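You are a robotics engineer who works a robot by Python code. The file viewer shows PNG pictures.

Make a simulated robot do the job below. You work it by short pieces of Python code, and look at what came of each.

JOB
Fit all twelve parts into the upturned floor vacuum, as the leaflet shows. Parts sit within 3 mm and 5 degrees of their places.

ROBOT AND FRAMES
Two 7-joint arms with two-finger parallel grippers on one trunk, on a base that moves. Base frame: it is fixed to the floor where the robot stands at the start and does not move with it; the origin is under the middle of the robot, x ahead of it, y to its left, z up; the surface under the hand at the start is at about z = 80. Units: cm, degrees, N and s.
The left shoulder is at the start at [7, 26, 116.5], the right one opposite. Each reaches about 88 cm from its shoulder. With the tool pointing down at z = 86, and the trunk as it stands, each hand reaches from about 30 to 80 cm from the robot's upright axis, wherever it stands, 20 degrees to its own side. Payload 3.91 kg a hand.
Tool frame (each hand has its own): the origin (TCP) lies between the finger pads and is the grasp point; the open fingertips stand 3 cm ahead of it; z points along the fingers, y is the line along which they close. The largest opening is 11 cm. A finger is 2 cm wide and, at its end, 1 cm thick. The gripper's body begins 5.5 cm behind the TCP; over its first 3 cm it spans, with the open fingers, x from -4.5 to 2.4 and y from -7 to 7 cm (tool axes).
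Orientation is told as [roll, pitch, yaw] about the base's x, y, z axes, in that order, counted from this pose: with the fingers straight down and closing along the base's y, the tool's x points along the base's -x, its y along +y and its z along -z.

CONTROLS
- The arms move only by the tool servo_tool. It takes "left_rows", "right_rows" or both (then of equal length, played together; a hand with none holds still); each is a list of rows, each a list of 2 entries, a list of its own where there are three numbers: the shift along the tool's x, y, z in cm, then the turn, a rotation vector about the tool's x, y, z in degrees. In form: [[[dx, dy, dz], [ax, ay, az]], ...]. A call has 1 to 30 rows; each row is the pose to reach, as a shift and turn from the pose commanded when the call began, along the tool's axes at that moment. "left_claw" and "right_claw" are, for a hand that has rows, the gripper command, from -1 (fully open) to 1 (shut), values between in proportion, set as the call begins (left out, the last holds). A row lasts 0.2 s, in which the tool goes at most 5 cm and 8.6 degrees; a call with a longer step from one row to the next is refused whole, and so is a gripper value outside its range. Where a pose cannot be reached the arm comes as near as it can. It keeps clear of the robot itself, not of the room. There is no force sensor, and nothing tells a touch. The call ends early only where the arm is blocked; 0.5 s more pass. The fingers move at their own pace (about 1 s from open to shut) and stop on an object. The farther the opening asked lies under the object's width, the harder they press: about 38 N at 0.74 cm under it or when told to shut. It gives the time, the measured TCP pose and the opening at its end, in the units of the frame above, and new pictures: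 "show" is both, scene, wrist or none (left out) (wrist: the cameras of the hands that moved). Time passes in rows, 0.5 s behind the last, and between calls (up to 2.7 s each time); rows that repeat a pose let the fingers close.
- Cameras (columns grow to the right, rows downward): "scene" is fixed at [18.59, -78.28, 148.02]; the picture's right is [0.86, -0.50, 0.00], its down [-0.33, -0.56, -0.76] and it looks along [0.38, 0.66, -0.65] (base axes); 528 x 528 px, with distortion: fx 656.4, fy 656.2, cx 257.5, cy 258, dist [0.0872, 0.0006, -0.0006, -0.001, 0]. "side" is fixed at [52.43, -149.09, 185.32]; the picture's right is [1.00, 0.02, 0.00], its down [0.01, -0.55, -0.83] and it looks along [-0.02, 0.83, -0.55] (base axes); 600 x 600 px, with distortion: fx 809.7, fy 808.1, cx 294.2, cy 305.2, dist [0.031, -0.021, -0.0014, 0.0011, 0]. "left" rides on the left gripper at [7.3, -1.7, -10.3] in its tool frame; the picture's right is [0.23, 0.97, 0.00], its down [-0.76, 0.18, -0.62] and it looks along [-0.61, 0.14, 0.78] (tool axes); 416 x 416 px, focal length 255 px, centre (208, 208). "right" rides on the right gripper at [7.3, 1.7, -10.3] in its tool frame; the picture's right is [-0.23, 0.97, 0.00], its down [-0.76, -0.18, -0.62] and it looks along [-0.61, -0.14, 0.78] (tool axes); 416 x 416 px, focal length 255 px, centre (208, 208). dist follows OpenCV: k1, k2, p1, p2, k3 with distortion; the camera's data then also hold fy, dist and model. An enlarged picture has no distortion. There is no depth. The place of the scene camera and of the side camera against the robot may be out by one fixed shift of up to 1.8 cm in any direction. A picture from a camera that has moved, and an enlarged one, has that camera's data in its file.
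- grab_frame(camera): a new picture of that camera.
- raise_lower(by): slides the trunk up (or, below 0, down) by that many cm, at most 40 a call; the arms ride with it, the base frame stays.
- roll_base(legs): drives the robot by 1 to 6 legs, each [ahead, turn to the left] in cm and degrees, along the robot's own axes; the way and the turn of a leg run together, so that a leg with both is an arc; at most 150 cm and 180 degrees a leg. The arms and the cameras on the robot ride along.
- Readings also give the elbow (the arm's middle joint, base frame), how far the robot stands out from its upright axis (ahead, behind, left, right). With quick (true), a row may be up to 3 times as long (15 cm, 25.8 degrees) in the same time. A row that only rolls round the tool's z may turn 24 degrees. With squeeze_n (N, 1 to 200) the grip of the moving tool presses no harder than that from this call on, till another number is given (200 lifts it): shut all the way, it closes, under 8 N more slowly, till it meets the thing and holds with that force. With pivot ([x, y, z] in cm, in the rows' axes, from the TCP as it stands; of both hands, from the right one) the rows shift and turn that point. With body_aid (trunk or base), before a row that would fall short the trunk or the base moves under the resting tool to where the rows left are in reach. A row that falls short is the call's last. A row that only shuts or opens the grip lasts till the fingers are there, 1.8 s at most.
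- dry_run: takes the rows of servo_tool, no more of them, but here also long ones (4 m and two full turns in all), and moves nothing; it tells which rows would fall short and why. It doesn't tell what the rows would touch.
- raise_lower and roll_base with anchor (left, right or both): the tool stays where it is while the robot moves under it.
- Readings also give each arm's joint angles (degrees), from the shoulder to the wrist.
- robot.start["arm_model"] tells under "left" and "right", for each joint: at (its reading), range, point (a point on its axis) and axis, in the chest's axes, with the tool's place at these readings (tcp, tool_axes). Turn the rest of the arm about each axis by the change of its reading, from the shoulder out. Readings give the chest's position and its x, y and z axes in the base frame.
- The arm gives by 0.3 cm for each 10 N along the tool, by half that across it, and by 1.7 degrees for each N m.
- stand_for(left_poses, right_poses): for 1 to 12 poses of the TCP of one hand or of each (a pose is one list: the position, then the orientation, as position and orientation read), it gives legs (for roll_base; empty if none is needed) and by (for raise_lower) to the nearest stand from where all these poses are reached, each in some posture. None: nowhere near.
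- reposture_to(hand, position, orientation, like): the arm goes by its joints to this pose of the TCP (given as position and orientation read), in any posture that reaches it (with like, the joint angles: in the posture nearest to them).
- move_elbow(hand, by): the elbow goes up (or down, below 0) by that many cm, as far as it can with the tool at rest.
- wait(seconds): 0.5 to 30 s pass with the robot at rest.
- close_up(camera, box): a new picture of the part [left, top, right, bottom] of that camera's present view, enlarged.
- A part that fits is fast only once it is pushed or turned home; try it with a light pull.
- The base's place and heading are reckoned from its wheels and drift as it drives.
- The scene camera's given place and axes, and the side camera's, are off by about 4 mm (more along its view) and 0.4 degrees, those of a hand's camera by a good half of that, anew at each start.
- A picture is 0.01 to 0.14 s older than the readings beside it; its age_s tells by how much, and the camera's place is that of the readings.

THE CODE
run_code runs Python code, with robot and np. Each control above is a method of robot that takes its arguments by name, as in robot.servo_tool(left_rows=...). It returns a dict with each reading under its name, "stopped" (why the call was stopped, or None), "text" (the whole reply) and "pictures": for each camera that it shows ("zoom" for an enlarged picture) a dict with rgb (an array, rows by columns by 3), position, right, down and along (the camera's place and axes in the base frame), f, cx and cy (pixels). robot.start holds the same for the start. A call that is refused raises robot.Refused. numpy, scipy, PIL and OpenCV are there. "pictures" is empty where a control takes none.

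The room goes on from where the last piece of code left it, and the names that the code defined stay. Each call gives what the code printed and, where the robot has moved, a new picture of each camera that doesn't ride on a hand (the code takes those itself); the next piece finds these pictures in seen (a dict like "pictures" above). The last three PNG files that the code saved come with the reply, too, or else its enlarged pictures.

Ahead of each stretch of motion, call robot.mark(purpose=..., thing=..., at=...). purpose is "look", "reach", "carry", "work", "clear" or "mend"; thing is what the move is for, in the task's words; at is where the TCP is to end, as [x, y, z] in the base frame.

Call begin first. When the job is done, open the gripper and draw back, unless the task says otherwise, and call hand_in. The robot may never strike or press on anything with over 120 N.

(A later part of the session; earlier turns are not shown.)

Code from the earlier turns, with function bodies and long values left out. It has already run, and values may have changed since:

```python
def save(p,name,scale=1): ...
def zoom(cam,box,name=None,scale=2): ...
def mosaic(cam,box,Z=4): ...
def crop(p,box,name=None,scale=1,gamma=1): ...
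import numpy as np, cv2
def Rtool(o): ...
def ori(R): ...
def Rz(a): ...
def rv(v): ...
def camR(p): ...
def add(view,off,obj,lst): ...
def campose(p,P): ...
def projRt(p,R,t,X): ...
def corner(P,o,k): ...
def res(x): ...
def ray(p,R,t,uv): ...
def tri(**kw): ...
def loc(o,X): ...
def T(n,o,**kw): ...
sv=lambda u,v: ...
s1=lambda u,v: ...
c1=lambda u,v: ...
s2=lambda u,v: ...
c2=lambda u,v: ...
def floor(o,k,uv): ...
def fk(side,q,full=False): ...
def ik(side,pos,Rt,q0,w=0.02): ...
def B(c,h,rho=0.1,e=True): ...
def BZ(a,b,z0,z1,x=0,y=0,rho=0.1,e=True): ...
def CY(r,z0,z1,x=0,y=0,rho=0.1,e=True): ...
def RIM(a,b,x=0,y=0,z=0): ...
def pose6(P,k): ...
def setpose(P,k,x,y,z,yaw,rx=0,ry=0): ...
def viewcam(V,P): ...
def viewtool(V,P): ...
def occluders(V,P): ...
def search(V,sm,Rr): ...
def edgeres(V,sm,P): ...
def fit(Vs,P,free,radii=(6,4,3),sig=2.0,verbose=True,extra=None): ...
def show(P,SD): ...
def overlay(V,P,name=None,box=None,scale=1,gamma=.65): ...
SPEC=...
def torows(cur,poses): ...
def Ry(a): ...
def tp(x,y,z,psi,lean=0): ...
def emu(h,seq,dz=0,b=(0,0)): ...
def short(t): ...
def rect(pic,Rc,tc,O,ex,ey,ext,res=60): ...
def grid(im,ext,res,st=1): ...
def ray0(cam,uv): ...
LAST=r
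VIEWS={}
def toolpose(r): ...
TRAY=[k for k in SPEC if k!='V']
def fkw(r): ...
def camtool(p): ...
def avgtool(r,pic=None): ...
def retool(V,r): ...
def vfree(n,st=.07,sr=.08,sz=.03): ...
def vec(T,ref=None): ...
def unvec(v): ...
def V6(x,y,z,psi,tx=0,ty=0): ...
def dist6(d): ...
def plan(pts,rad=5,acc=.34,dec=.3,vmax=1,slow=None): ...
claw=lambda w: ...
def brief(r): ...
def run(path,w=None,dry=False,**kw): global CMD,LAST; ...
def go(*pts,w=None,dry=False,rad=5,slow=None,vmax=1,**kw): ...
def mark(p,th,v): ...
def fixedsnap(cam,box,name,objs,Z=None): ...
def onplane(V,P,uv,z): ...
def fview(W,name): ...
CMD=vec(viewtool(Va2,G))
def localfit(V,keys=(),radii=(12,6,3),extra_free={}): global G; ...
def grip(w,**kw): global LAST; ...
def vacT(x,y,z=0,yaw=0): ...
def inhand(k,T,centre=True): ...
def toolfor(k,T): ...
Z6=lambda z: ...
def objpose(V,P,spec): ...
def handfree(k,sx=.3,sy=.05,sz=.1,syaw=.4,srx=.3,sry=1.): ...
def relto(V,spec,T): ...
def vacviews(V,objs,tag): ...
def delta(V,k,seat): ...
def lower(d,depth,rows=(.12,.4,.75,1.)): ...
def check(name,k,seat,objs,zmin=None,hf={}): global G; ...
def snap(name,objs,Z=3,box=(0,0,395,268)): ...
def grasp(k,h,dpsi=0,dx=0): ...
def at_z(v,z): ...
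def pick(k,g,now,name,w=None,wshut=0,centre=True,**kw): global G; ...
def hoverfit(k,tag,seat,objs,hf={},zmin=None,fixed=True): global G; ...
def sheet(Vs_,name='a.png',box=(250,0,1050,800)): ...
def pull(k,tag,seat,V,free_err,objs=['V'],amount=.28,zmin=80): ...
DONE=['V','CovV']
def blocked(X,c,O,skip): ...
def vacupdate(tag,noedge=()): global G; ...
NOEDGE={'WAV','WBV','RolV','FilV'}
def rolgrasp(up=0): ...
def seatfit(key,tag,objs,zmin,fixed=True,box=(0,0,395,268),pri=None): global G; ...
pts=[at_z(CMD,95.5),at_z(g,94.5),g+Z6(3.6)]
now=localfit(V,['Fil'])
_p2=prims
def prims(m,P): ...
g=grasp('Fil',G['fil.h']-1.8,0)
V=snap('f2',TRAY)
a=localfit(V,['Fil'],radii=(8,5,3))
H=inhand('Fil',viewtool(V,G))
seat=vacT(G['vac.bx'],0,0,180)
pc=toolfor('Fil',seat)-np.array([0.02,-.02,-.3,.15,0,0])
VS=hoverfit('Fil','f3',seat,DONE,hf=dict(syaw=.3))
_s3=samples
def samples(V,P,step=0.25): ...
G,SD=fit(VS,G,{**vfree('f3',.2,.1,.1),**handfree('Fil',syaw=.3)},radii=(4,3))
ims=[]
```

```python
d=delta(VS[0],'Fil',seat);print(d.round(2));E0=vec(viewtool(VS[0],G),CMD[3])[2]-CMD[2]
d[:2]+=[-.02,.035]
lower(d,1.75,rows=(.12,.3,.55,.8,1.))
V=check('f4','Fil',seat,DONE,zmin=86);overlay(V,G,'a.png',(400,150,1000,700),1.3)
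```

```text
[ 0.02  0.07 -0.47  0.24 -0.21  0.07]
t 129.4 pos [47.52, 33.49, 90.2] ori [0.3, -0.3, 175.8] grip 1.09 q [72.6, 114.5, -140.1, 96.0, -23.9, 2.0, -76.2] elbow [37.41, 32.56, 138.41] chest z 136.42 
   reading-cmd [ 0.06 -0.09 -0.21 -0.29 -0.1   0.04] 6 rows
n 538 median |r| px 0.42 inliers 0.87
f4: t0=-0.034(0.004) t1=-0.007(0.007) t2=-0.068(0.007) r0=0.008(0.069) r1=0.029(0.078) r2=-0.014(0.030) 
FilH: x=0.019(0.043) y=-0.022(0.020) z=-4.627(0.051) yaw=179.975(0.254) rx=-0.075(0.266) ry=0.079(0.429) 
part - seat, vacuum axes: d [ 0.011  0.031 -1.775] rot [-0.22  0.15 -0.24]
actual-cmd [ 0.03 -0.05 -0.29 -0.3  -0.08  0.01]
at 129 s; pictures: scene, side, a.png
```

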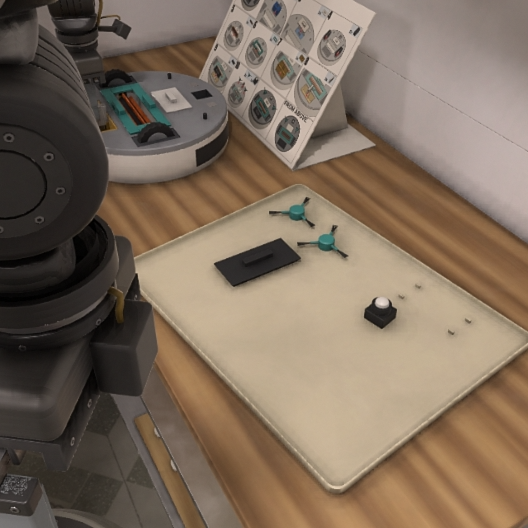

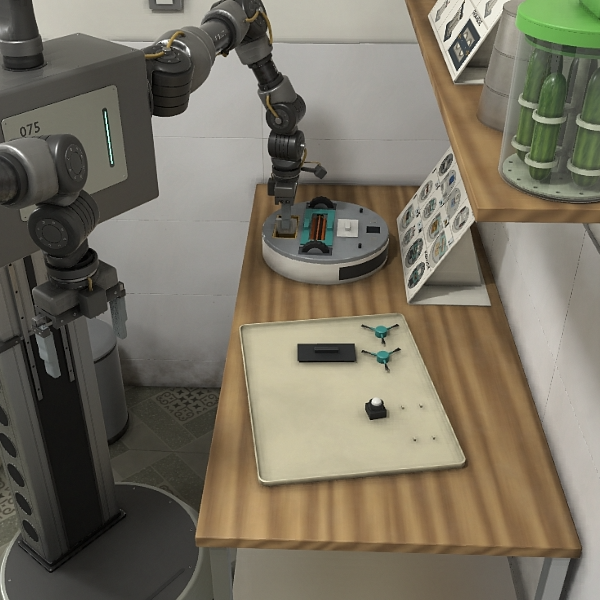

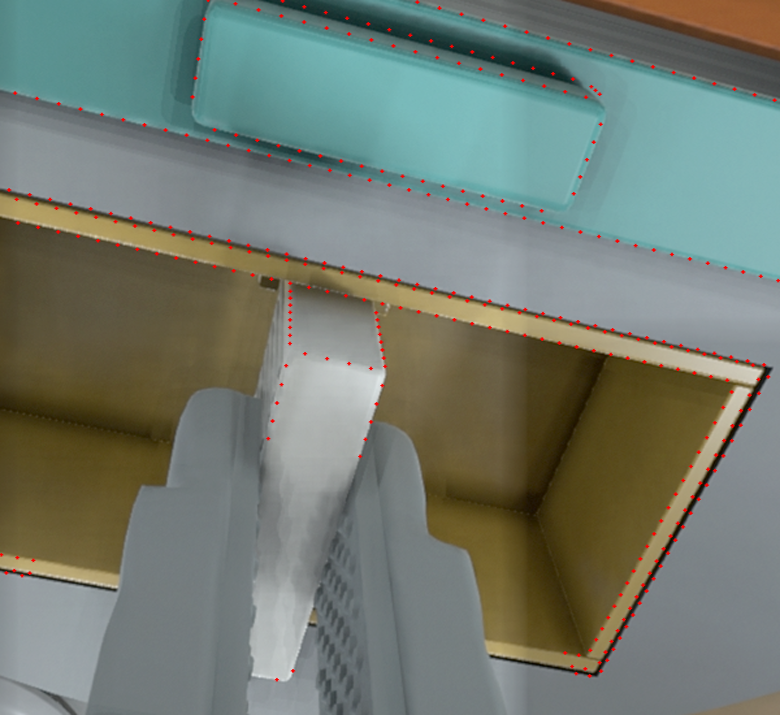

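```python
d=delta(V,'Fil',seat);print(d.round(2));E0=-.28
mark('work','filter',CMD+Z6(d[2]-4.58))
go(CMD+d*[.6,.6,0,0,0,0]+Z6(d[2]-4.58-.75),slow=(1.2,.5),vmax=.33)
V=check('f5','Fil',seat,DONE,zmin=86.2)
assert delta(V,'Fil',seat)[2]>4.4
V=pull('Fil','f6',seat,V,E0,DONE,zmin=86.2,amount=.24);overlay(V,G,'a.png',(400,150,1000,700),1.3)
```

```text
[-0.03 -0.05  1.78  0.24  0.21 -0.17]
t 130.8 pos [47.49, 33.34, 87.47] ori [-0.1, 0.0, 176.0] grip 1.09 q [93.7, 120.5, -146.3, 90.4, -37.1, -2.1, -85.3] elbow [33.66, 33.68, 132.56] chest z 136.4 
   reading-cmd [ 0.03 -0.19  0.54 -0.15  0.27 -0.22] 5 rows
n 433 median |r| px 0.51 inliers 0.81
f5: t0=-0.007(0.003) t1=0.029(0.005) t2=0.063(0.007) r0=-0.045(0.072) r1=-0.057(0.083) r2=-0.013(0.033) 
FilH: x=0.019(0.100) y=-0.022(0.040) z=-4.627(0.060) yaw=179.975(0.300) rx=-0.075(0.300) ry=0.079(0.500) 
part - seat, vacuum axes: d [-1.000e-03 -6.600e-02 -4.477e+00] rot [ 0.08 -0.15 -0.1 ]
actual-cmd [ 0.   -0.14  0.56 -0.17  0.2  -0.32]
pressed with about 28 N
t 131.7 pos [47.52, 33.49, 87.91] ori [0.2, -0.2, 176.0] grip 1.09 q [92.0, 120.8, -144.5, 91.6, -37.5, -2.1, -84.8] elbow [33.55, 33.84, 133.22] chest z 136.3 
   reading-cmd [ 0.06 -0.14 -0.11 -0.11  0.02 -0.02] 2 rows
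n 497 median |r| px 0.51 inliers 0.88
f6: t0=0.024(0.003) t1=-0.000(0.004) t2=-0.074(0.005) r0=0.038(0.059) r1=0.039(0.073) r2=-0.068(0.027) 
FilH: x=0.019(0.100) y=-0.022(0.040) z=-4.627(0.060) yaw=179.975(0.300) rx=-0.075(0.300) ry=0.079(0.500) 
part - seat, vacuum axes: d [-0.017 -0.059 -4.176] rot [-0.1   0.14 -0.1 ]
actual-cmd [ 0.01 -0.12 -0.22 -0.16  0.04 -0.01]
rise 0.301
at 132 s; pictures: scene, side, a.png
```

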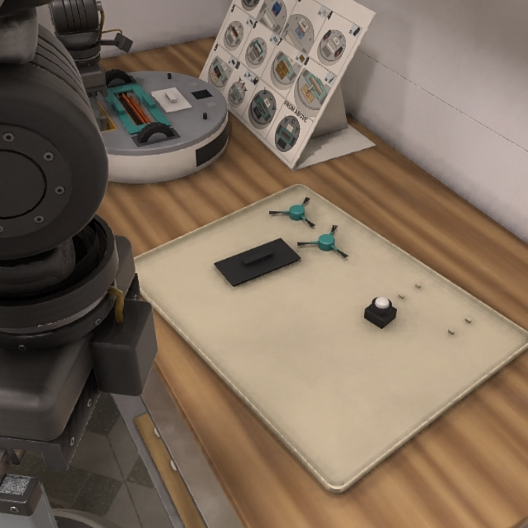

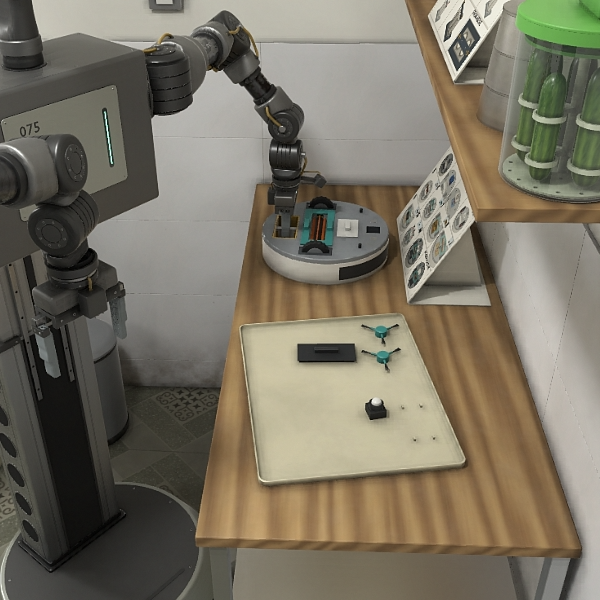

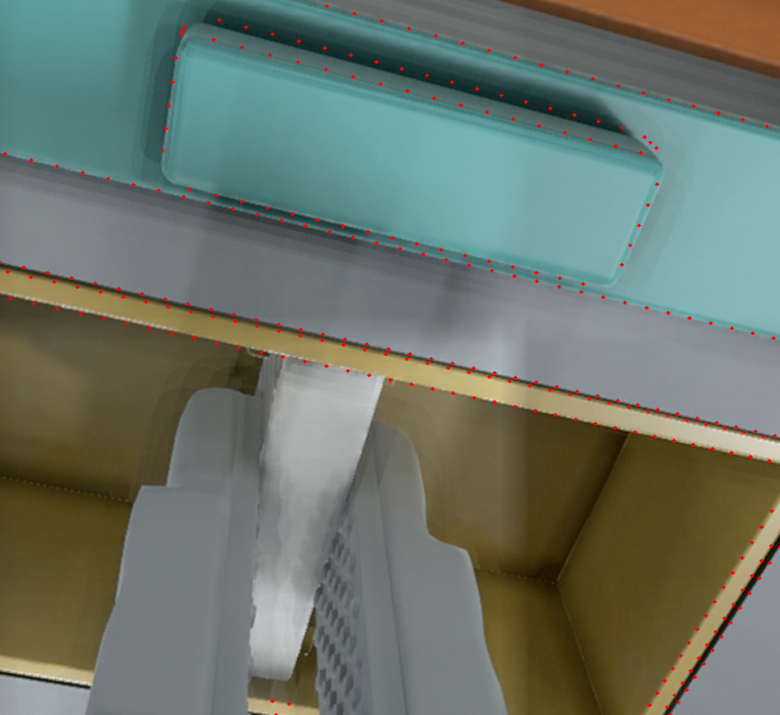

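```python
run([CMD+Z6(-.4)])
mark('clear','filter',CMD+Z6(7))
grip(3.2)
setpose(G,'FilV',G['vac.bx'],0,-4.58,180);SPEC['FilV']=('fil','FilV','vac')
g=grasp('Lid',G['lid.h']+.1,-180);print(g.round(2))
mark('reach','bin lid',g)
go(at_z(CMD,96),at_z(g,94.5),g+Z6(2.6),rad=(3,4))
V=snap('l1',TRAY,box=(0,0,416,280));now=localfit(V,['Lid']);print('actual-cmd',(now-CMD).round(2));overlay(V,G,'a.png',(0,0,1248,900),.8)
W=vacviews(V,DONE+['FilV'],'l1');NOEDGE.discard('FilV')
for w in W:w['zmin']={'FilV':G['V.z']-1.0}
overlay(W[0],G,'b.png',(0,100,600,500),2)
```

```text
t 132.2 pos [47.65, 33.37, 87.44] ori [0.2, -0.2, 175.9] grip 1.09 q [92.8, 120.5, -145.6, 91.0, -37.1, -2.0, -84.9] elbow [33.59, 33.34, 132.89] chest z 136.32 
   reading-cmd [ 0.17 -0.22 -0.15 -0.19  0.01 -0.01] 1 rows
t 133.0 pos [47.55, 33.28, 87.52] ori [0.3, -0.2, 175.9] grip 3.15 q [92.8, 120.5, -145.6, 91.2, -37.0, -2.1, -84.8] elbow [33.59, 33.34, 132.89] chest z 136.31 
[  56.96  -11.44   84.28 -178.96    0.      0.  ]
t 137.0 pos [57.0, -11.7, 86.54] ori [0.0, -0.3, -178.9] grip 3.15 q [73.1, 56.5, -120.6, 109.6, -49.4, -22.4, -2.4] elbow [62.15, 6.3, 128.0] chest z 136.09 
   reading-cmd [ 0.02 -0.25 -0.34  0.1   0.01  0.27] 18 rows
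n 173 median |r| px 0.69 inliers 0.87
l1: t0=-0.002(0.111) t1=0.013(0.111) t2=0.119(0.021) r0=0.004(0.098) r1=-0.032(0.092) r2=0.001(0.100) 
Lid: x=56.976(0.112) y=-11.520(0.112) yaw=0.881(0.154) 
actual-cmd [ 0.   -0.24 -0.18  0.12  0.05  0.2 ]
at 137 s; pictures: scene, side, a.png, b.png
```

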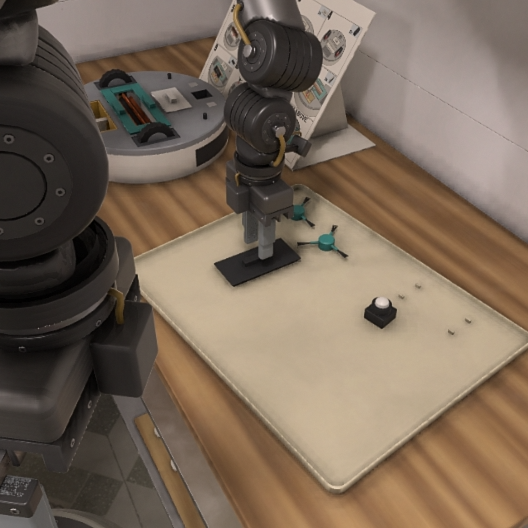

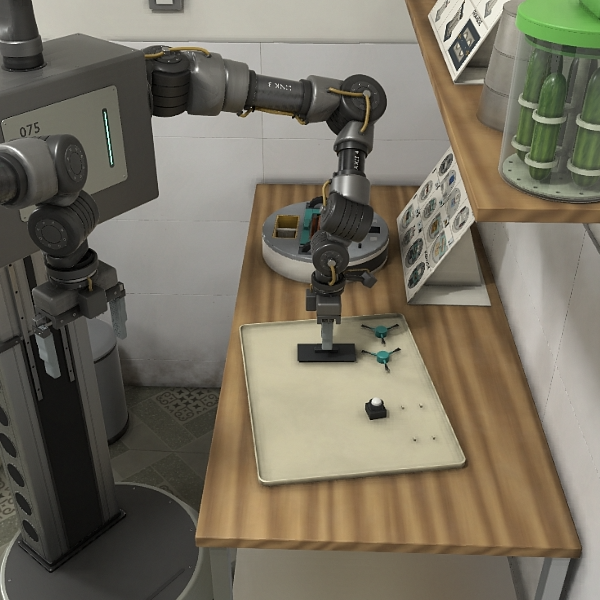

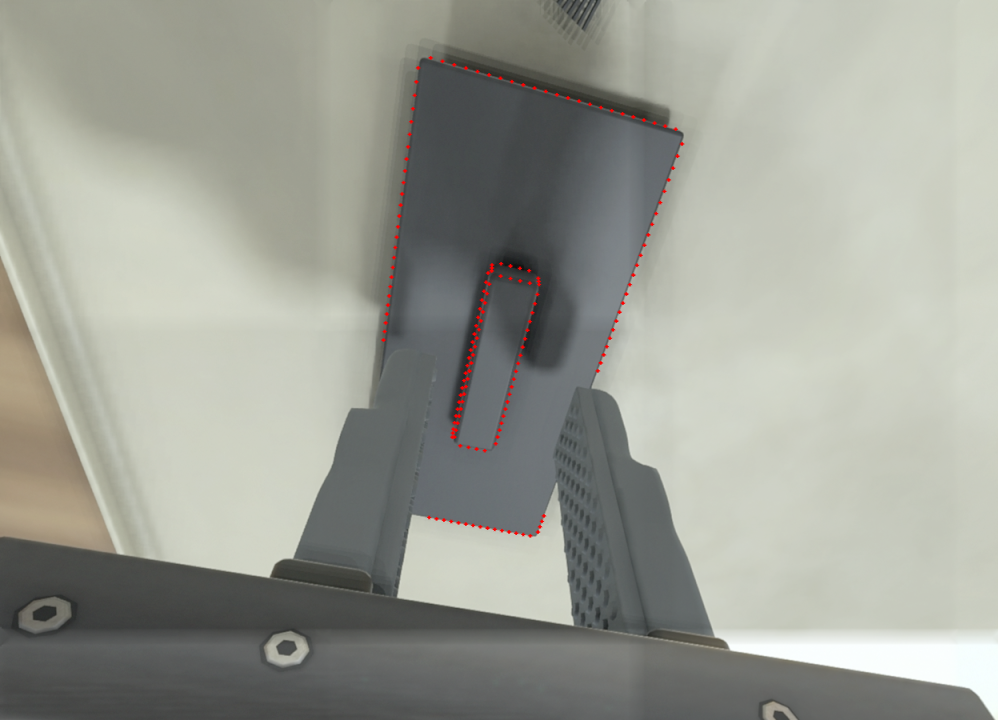

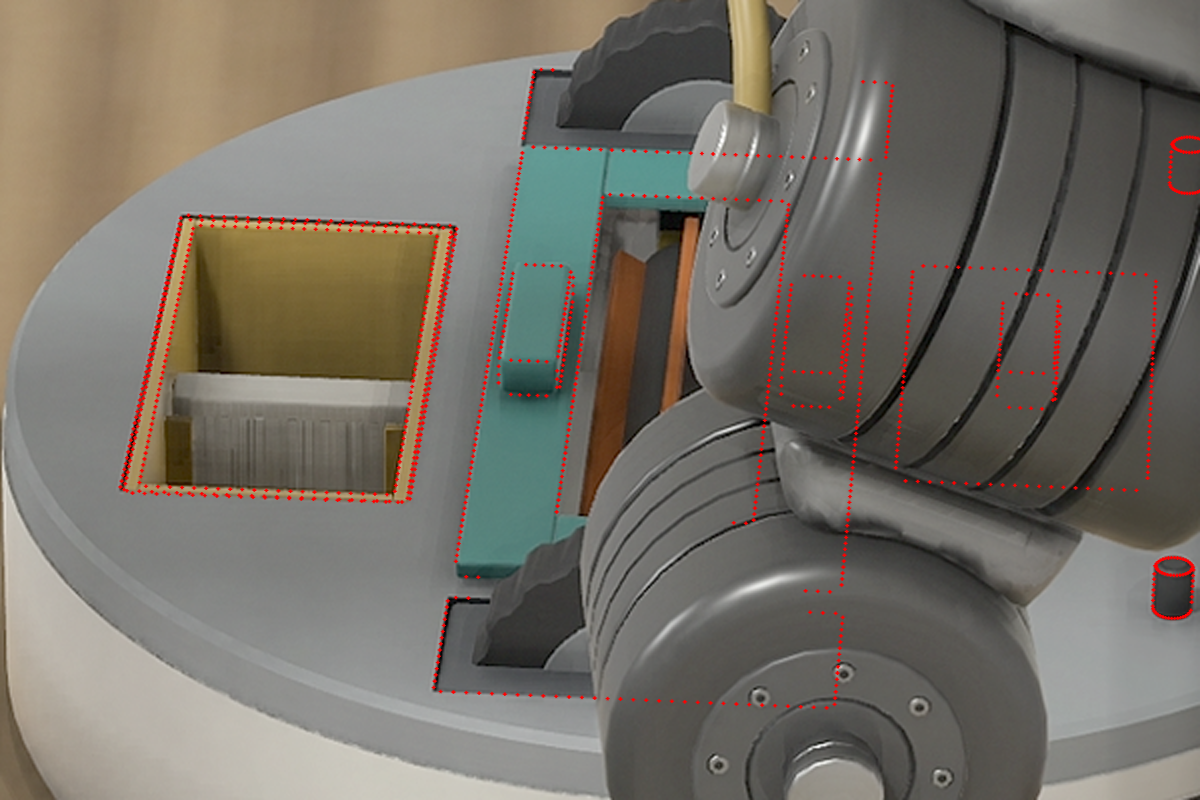

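```python
NOEDGE.add('FilV')
g=grasp('Lid',G['lid.h']+.1,-180);now[2]-=.07
V,H=pick('Lid',g,now,'l2')
assert .9<LAST['left_grip_width']<1.4
TRAY.remove('Lid');G['LidH.z']=G['zt']-vec(avgtool(LAST))[2]+.04
seat=vacT(G['vac.bx'],0,0,90);pc=toolfor('Lid',seat)-np.array([0.0,-.03,-.33,-.25,0,0]);print(pc.round(2))
mark('carry','bin lid',pc+Z6(-.65))
go(at_z(CMD,94.5),at_z(pc,95.3),pc+Z6(.45),rad=(5,2.6))
VS=hoverfit('Lid','l3',seat,DONE,hf=dict(syaw=.4));sheet(VS,box=(200,0,1100,800))
```

```text
t 138.0 pos [57.05, -11.5, 84.44] ori [0.2, 0.2, -179.4] grip 3.15 q [69.8, 55.4, -120.7, 106.4, -45.8, -23.3, -5.5] elbow [61.51, 5.95, 126.41] chest z 136.09 
   reading-cmd [ 0.05 -0.21 -0.15 -0.15 -0.15  0.  ] 3 rows
t 138.7 pos [56.93, -11.52, 84.41] ori [0.2, 0.2, -179.4] grip 1.1 q [69.7, 55.6, -120.7, 106.5, -45.6, -23.4, -5.7] elbow [61.54, 5.62, 126.62] chest z 136.09 
n 100 median |r| px 0.13 inliers 0.84
l2: t0=0.010(0.111) t1=-0.009(0.111) t2=-0.012(0.021) r0=0.010(0.099) r1=0.007(0.098) r2=0.001(0.100) 
Lid: x=56.913(0.112) y=-11.463(0.112) yaw=0.704(0.176) 
actual-cmd [-0.07 -0.13 -0.14 -0.11 -0.18 -0.06] actual-wanted [-0.07  0.11  0.11 -0.23 -0.22 -0.26]
in hand [-0.01 -0.04 -3.88] [0.23 0.26 0.05]
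[ 4.748e+01  3.349e+01  9.146e+01 -9.374e+01  2.600e-01 -2.000e-02]
t 142.8 pos [47.53, 33.28, 91.6] ori [-0.1, 0.2, -93.8] grip 1.1 q [86.8, 124.2, -133.8, 96.7, -43.7, -3.3, 5.7] elbow [31.51, 33.91, 135.38] chest z 136.52 
   reading-cmd [ 0.   -0.19 -0.25 -0.07 -0.04  0.09] 18 rows
vacuum moved by [-0.01 -0.    0.01]
part - seat, vacuum axes: d [ 0.049 -0.097  0.367] rot [0.26 0.04 0.12]
n 2638 median |r| px 0.43 inliers 0.87
l3: t0=-0.013(0.009) t1=0.061(0.009) t2=-0.002(0.021) r0=0.038(0.079) r1=0.025(0.081) r2=0.072(0.043) 
LidH: x=-0.014(0.010) y=-0.043(0.007) z=-3.874(0.021) yaw=-0.110(0.101) rx=-0.092(0.253) ry=0.406(0.259) 
part - seat, vacuum axes: d [ 0.042 -0.099  0.405] rot [-0.12  0.02  0.15]
actual-cmd [-0.   -0.13 -0.3   0.01  0.03  0.11]
at 143 s; pictures: scene, side, a.png
```

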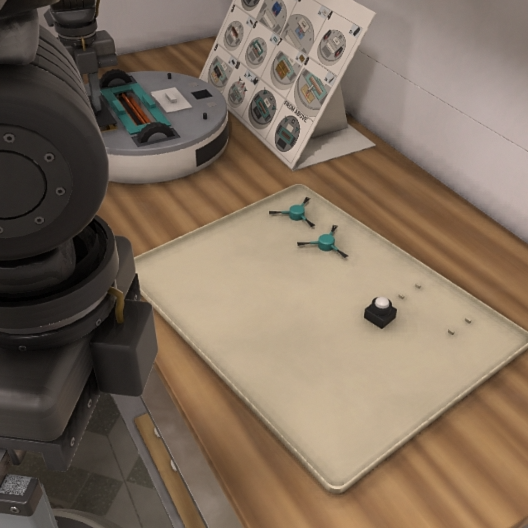

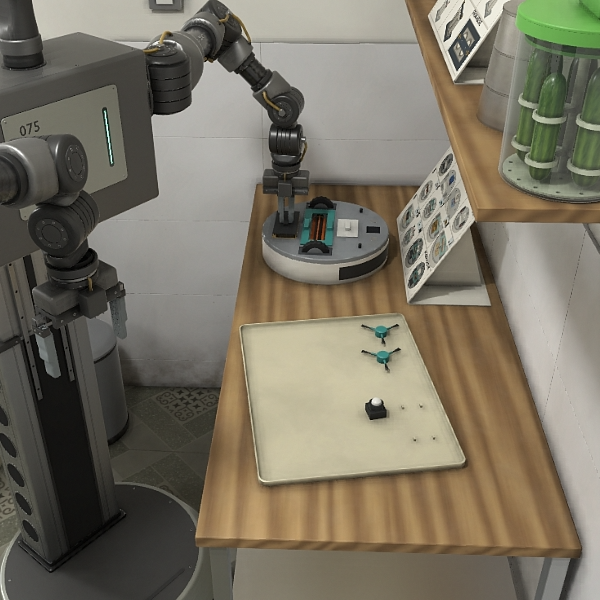

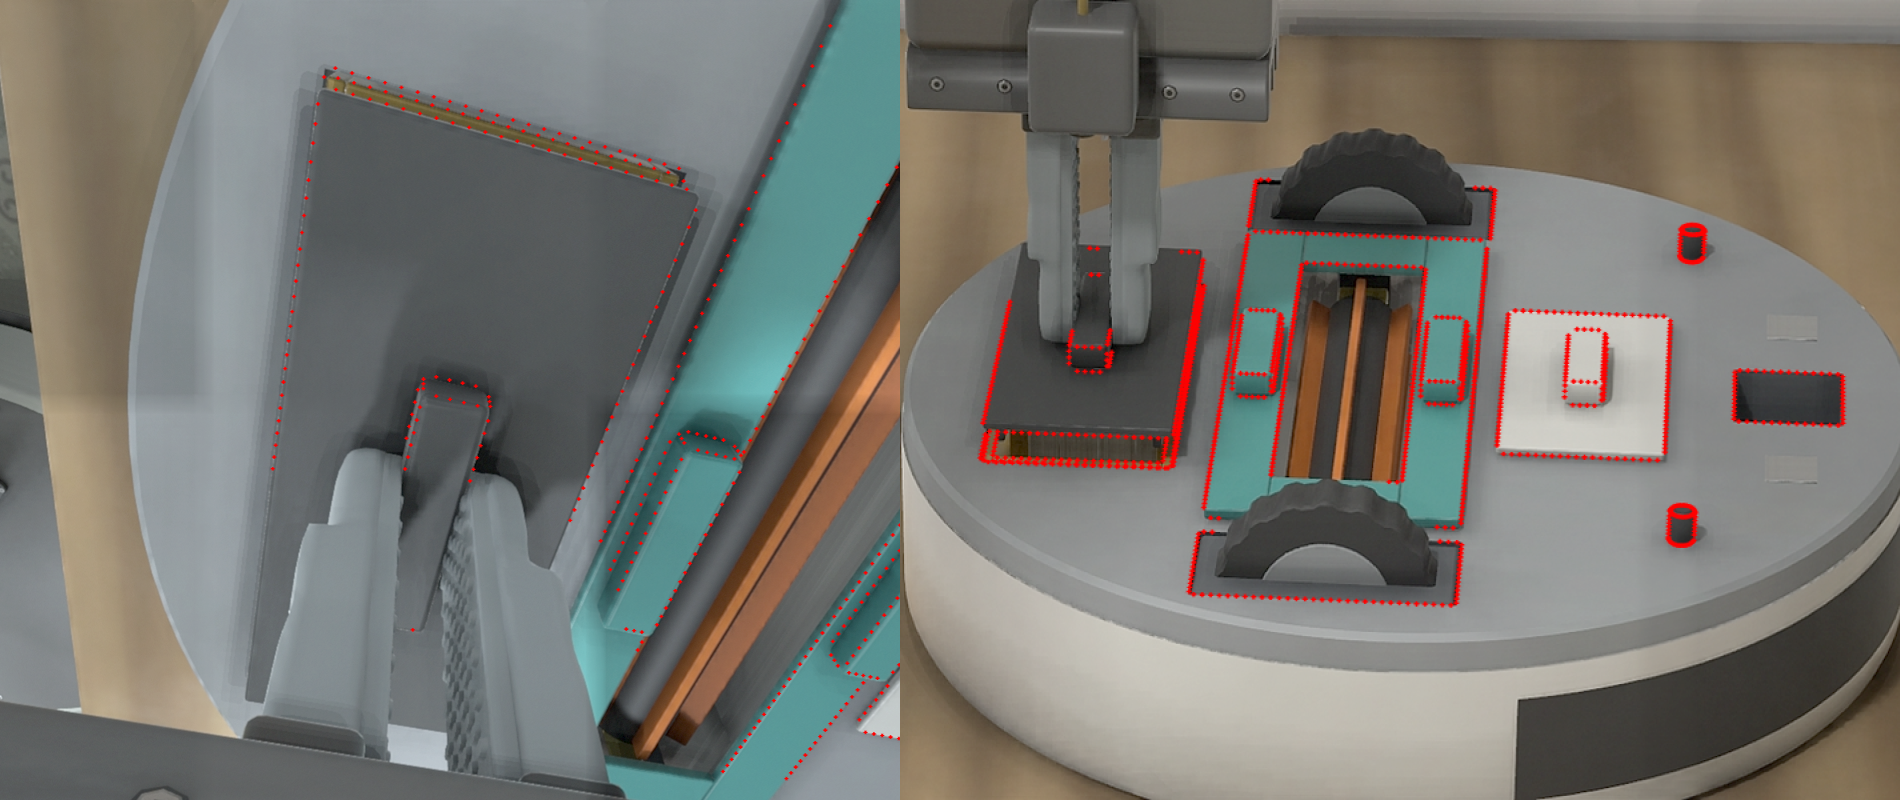

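```python
d=delta(VS[0],'Lid',seat);print(d.round(2));E0=vec(viewtool(VS[0],G),CMD[3])[2]-CMD[2]
d[:2]+=[-.015,.02];d[3:]*=.5
mark('work','bin lid',CMD+Z6(d[2]-.6))
lower(d,.6+.75,rows=(.12,.3,.52,.78,1.))
V=check('l4','Lid',seat,DONE,zmin=80);overlay(V,G,'a.png',(300,0,1100,800),1)
```

```text
[-0.04  0.09 -0.41 -0.15  0.12 -0.03]
t 144.4 pos [47.6, 33.44, 90.61] ori [0.1, 0.3, -93.8] grip 1.1 q [88.9, 123.4, -137.1, 94.7, -42.1, -3.1, 5.0] elbow [31.9, 33.91, 134.44] chest z 136.47 
   reading-cmd [ 0.1  -0.19  0.45  0.01 -0.03 -0.07] 6 rows
n 364 median |r| px 0.27 inliers 0.88
l4: t0=-0.083(0.013) t1=0.025(0.008) t2=0.033(0.029) r0=-0.010(0.084) r1=-0.023(0.088) r2=-0.010(0.047) 
LidH: x=-0.004(0.010) y=-0.004(0.008) z=-3.803(0.029) yaw=-0.029(0.118) rx=-0.070(0.270) ry=0.284(0.388) 
part - seat, vacuum axes: d [-0.033  0.007 -0.578] rot [ 0.03 -0.19  0.13]
actual-cmd [ 0.01 -0.14  0.4  -0.01 -0.01 -0.11]
at 144 s; pictures: scene, side, a.png
```

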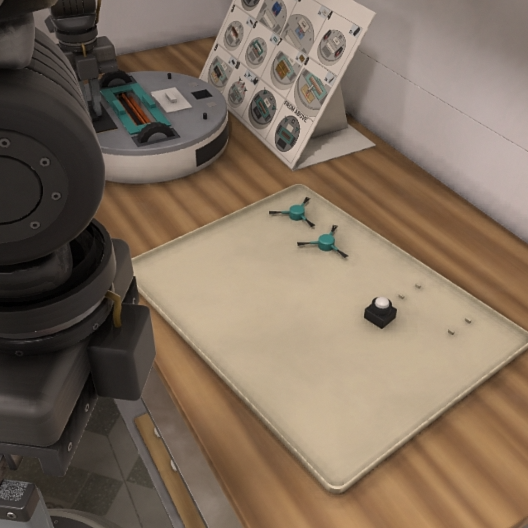

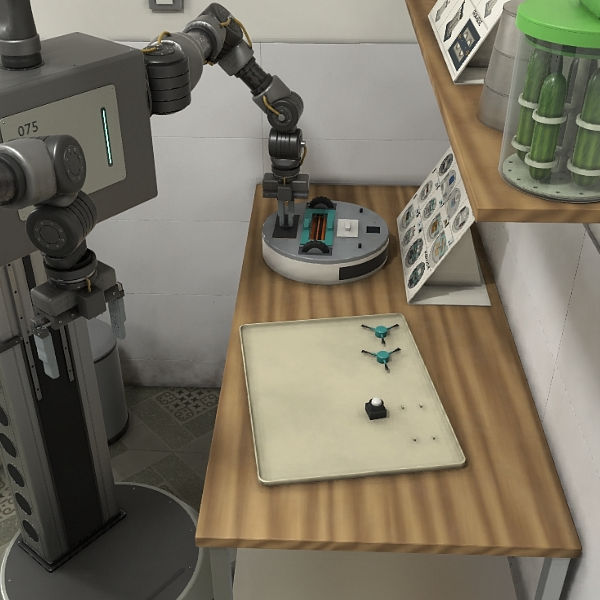

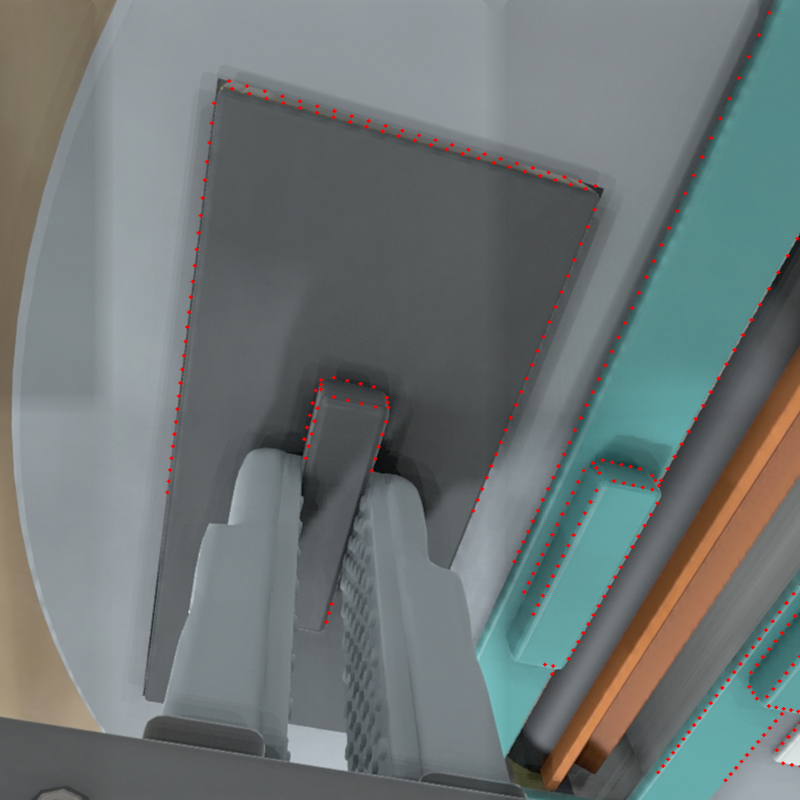

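```python
V=pull('Lid','l5',seat,V,E0,DONE);overlay(V,G,'a.png',(300,0,1100,800),1)
```

```text
pressed with about 23 N
t 145.2 pos [47.62, 33.38, 90.81] ori [-0.1, 0.3, -93.8] grip 1.1 q [87.9, 123.6, -135.9, 95.6, -42.5, -3.2, 5.4] elbow [31.7, 34.05, 134.8] chest z 136.41 
   reading-cmd [ 0.17 -0.25 -0.3  -0.01 -0.03  0.1 ] 2 rows
n 372 median |r| px 0.32 inliers 0.85
l5: t0=-0.028(0.013) t1=0.026(0.008) t2=-0.046(0.029) r0=0.018(0.084) r1=-0.010(0.089) r2=0.070(0.047) 
LidH: x=0.015(0.011) y=0.008(0.009) z=-3.733(0.030) yaw=-0.129(0.123) rx=-0.011(0.270) ry=-0.009(0.390) 
part - seat, vacuum axes: d [-0.    -0.006 -0.265] rot [0.34 0.13 0.13]
actual-cmd [ 0.07 -0.18 -0.33  0.09  0.02  0.15]
rise 0.243
at 145 s; pictures: scene, side, a.png
```

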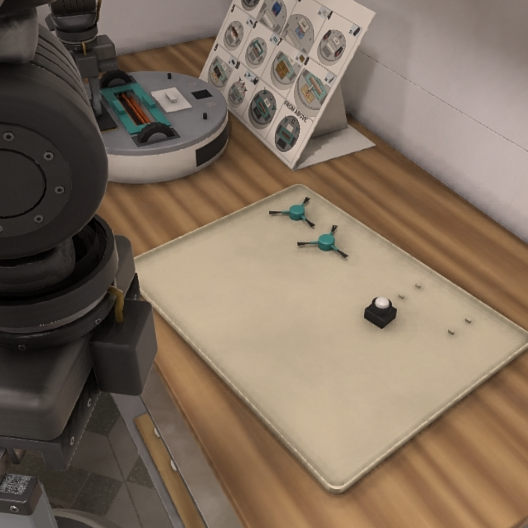

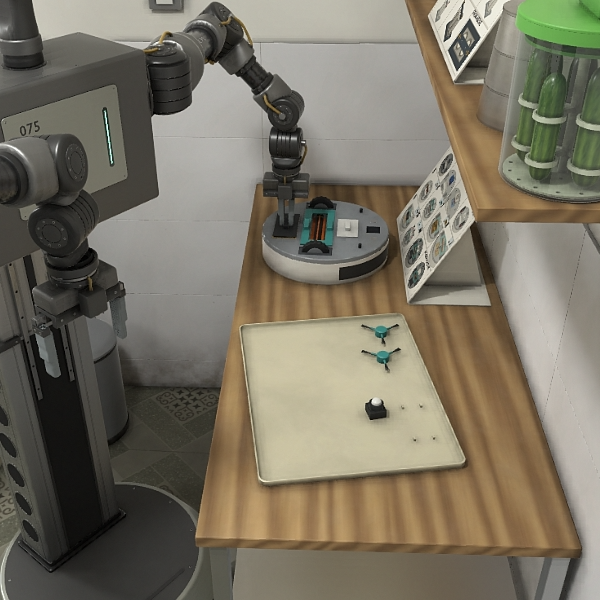

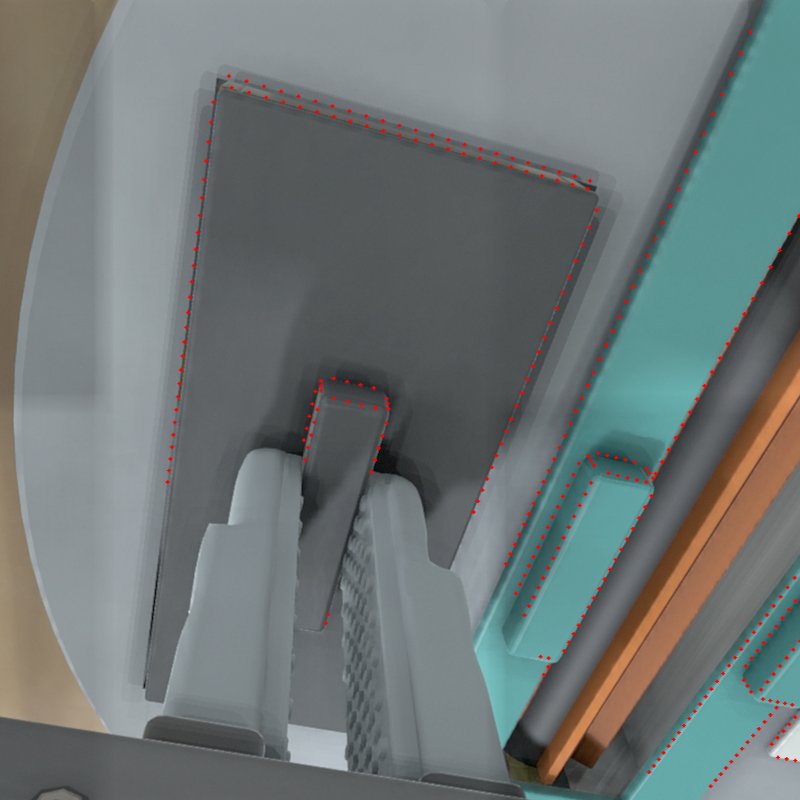

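```python
zoom('side',[266,212,310,246],'a.png',2)
zoom('left',[150,10,320,90],'b.png',3)
zoom('scene',[90,95,130,140],'c.png',1.5)
```

```text
at 145 s; pictures: a.png, b.png, c.png
```

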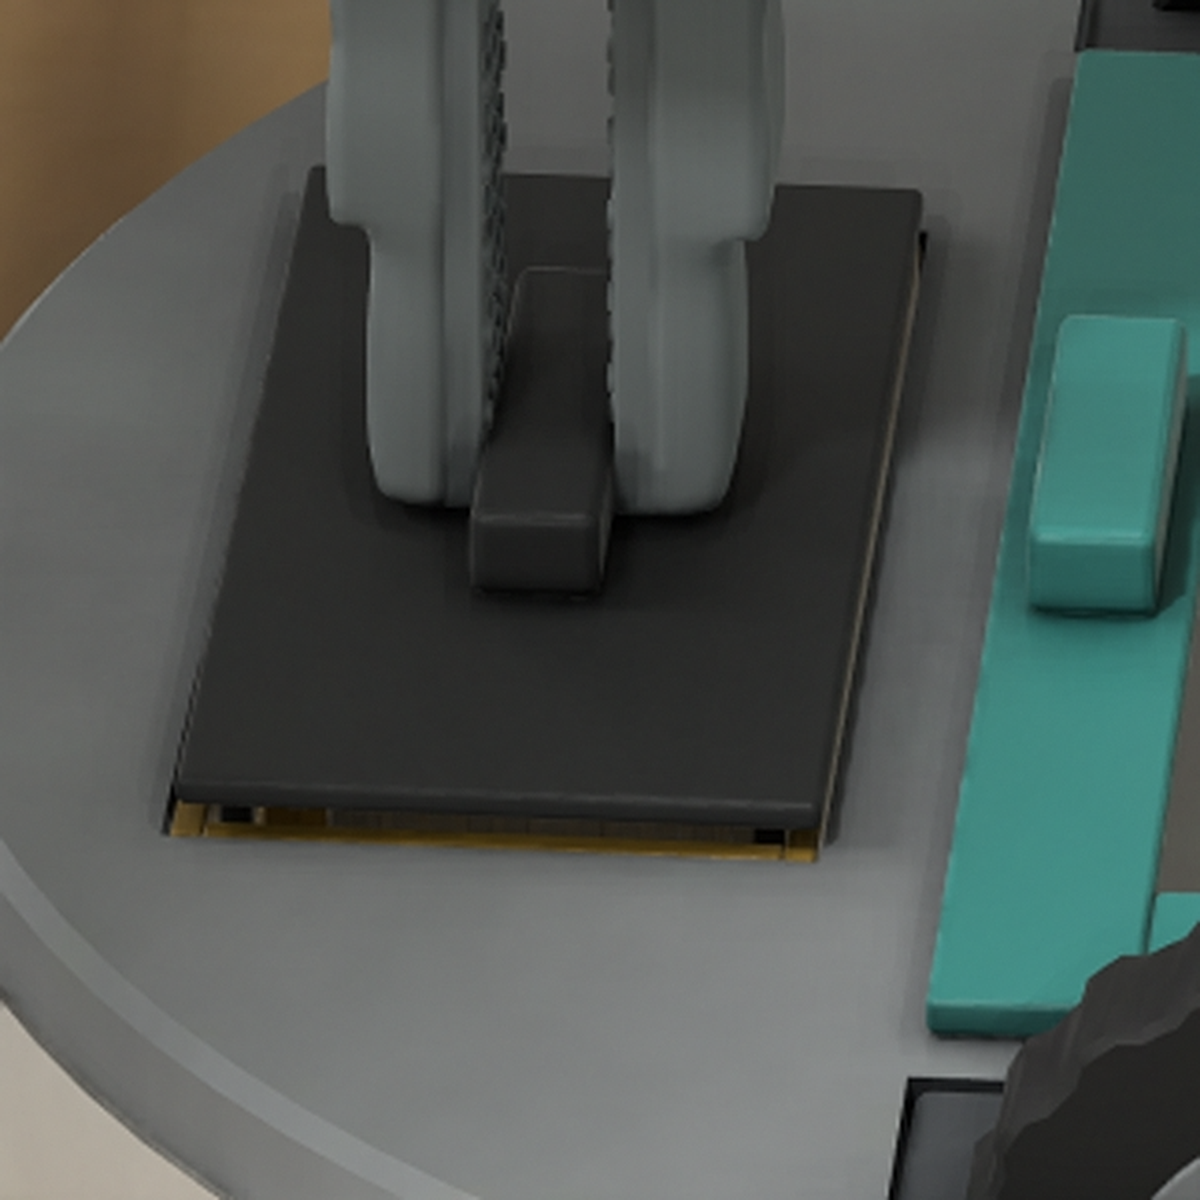

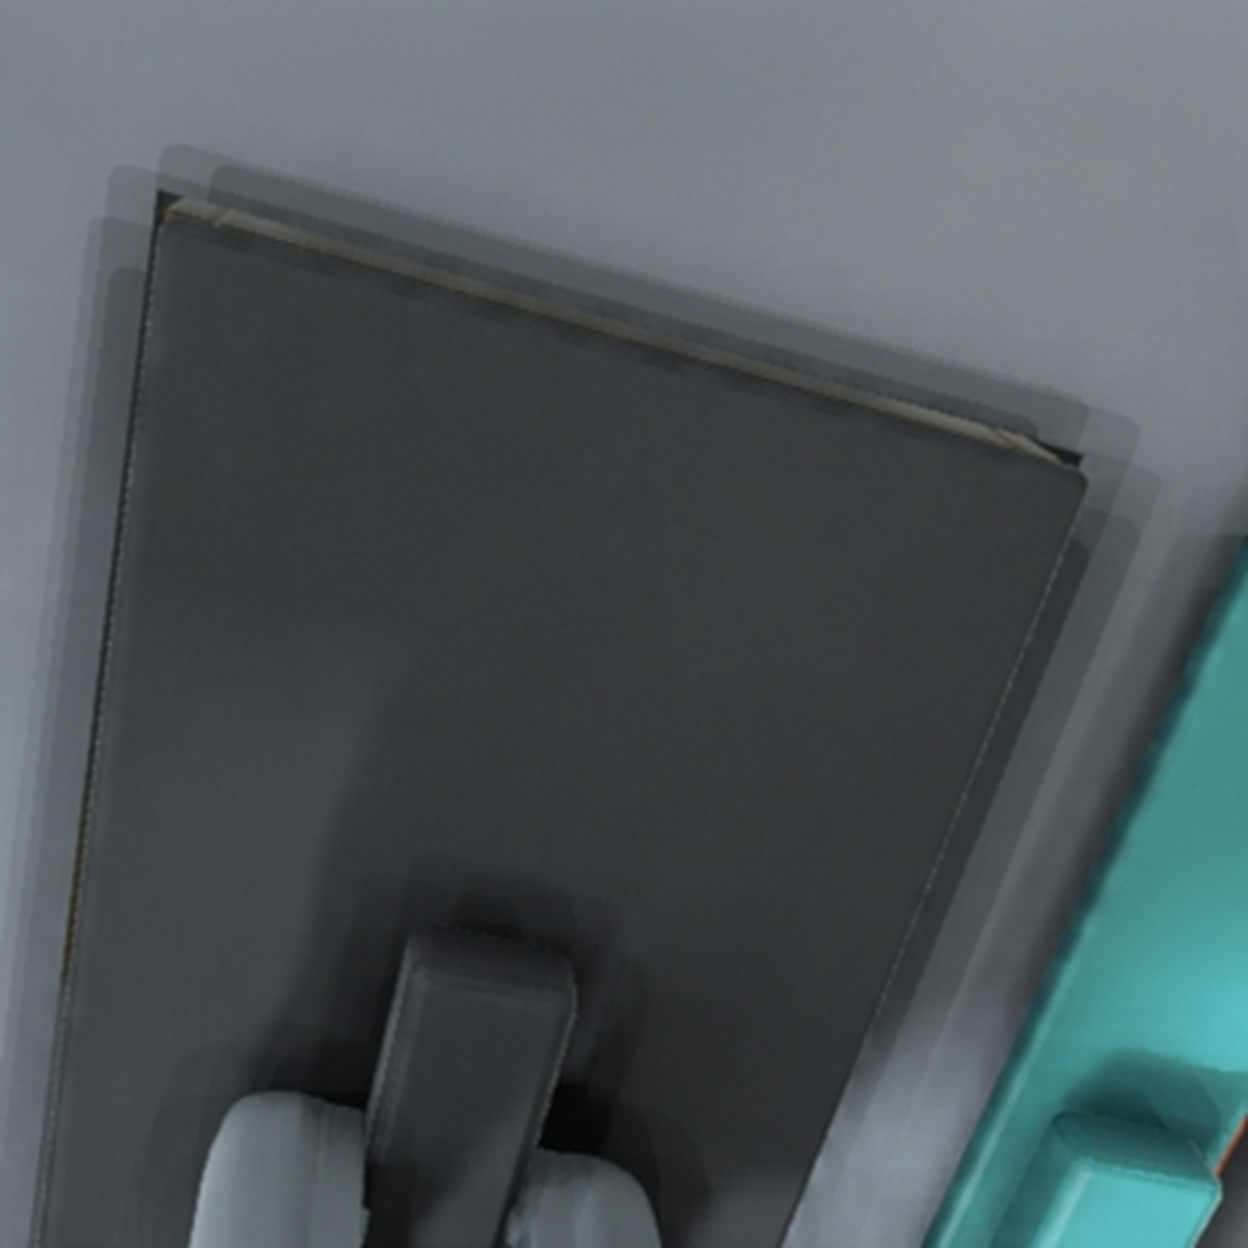

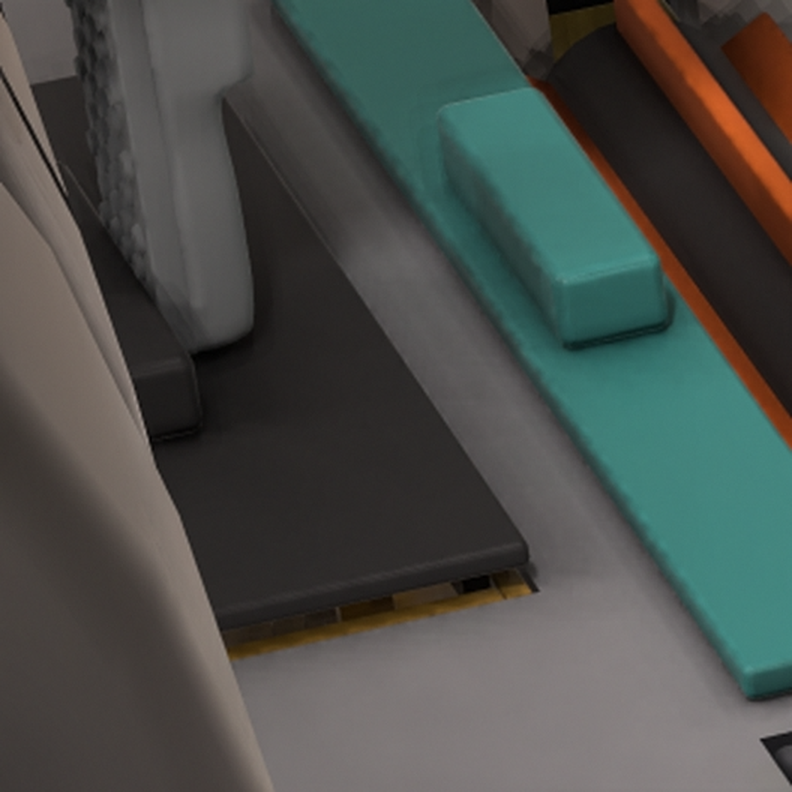

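```python
c0=CMD.copy();G['LidH.z']=-3.86;G['LidH.ry']=.3;G['LidH.y']=-.035;G['LidH.x']=-.012
mark('work','bin lid',CMD+Z6(-.3))
run([c0+Z6(-.5),c0+Z6(-1.1),c0+Z6(-1.62)])
V=check('l6','Lid',seat,DONE,zmin=80,hf=dict(sz=.02,sx=.02,sy=.01,sry=.1))
zoom('side',[266,212,310,246],'a.png',1.5)
V=pull('Lid','l7',seat,V,E0,DONE)
zoom('side',[266,212,310,246],'b.png',1.5)
```

```text
t 146.2 pos [47.51, 33.35, 90.61] ori [0.2, 0.5, -93.7] grip 1.1 q [89.0, 123.0, -137.5, 94.3, -41.6, -3.0, 5.1] elbow [32.04, 33.87, 134.54] chest z 136.43 
   reading-cmd [ 0.1  -0.25  1.06  0.08  0.15 -0.22] 3 rows
n 383 median |r| px 0.33 inliers 0.88
l6: t0=-0.023(0.007) t1=0.004(0.008) t2=-0.068(0.014) r0=-0.004(0.077) r1=0.004(0.077) r2=0.051(0.045) 
LidH: x=-0.014(0.008) y=-0.031(0.007) z=-3.850(0.016) yaw=0.069(0.112) rx=-0.073(0.256) ry=0.283(0.097) 
part - seat, vacuum axes: d [ 0.048 -0.052 -0.687] rot [ 0.23 -0.27  0.36]
actual-cmd [ 0.05 -0.21  0.98  0.12  0.17 -0.2 ]
pressed with about 43 N
t 147.0 pos [47.46, 33.54, 90.88] ori [-0.1, 0.2, -93.8] grip 1.1 q [87.5, 123.5, -136.0, 95.6, -42.1, -2.9, 5.5] elbow [32.02, 34.15, 134.69] chest z 136.33 
   reading-cmd [ 0.02 -0.1  -0.21 -0.   -0.14  0.12] 2 rows
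n 349 median |r| px 0.41 inliers 0.89
l7: t0=0.027(0.013) t1=0.069(0.015) t2=-0.019(0.028) r0=-0.013(0.083) r1=0.000(0.088) r2=-0.022(0.057) 
LidH: x=-0.010(0.011) y=-0.009(0.010) z=-3.769(0.030) yaw=-0.007(0.139) rx=-0.036(0.267) ry=-0.123(0.388) 
part - seat, vacuum axes: d [-0.057  0.087 -0.309] rot [0.35 0.1  0.17]
actual-cmd [ 0.   -0.05 -0.28  0.01 -0.08  0.15]
rise 0.297
at 147 s; pictures: scene, side, a.png, b.png
```

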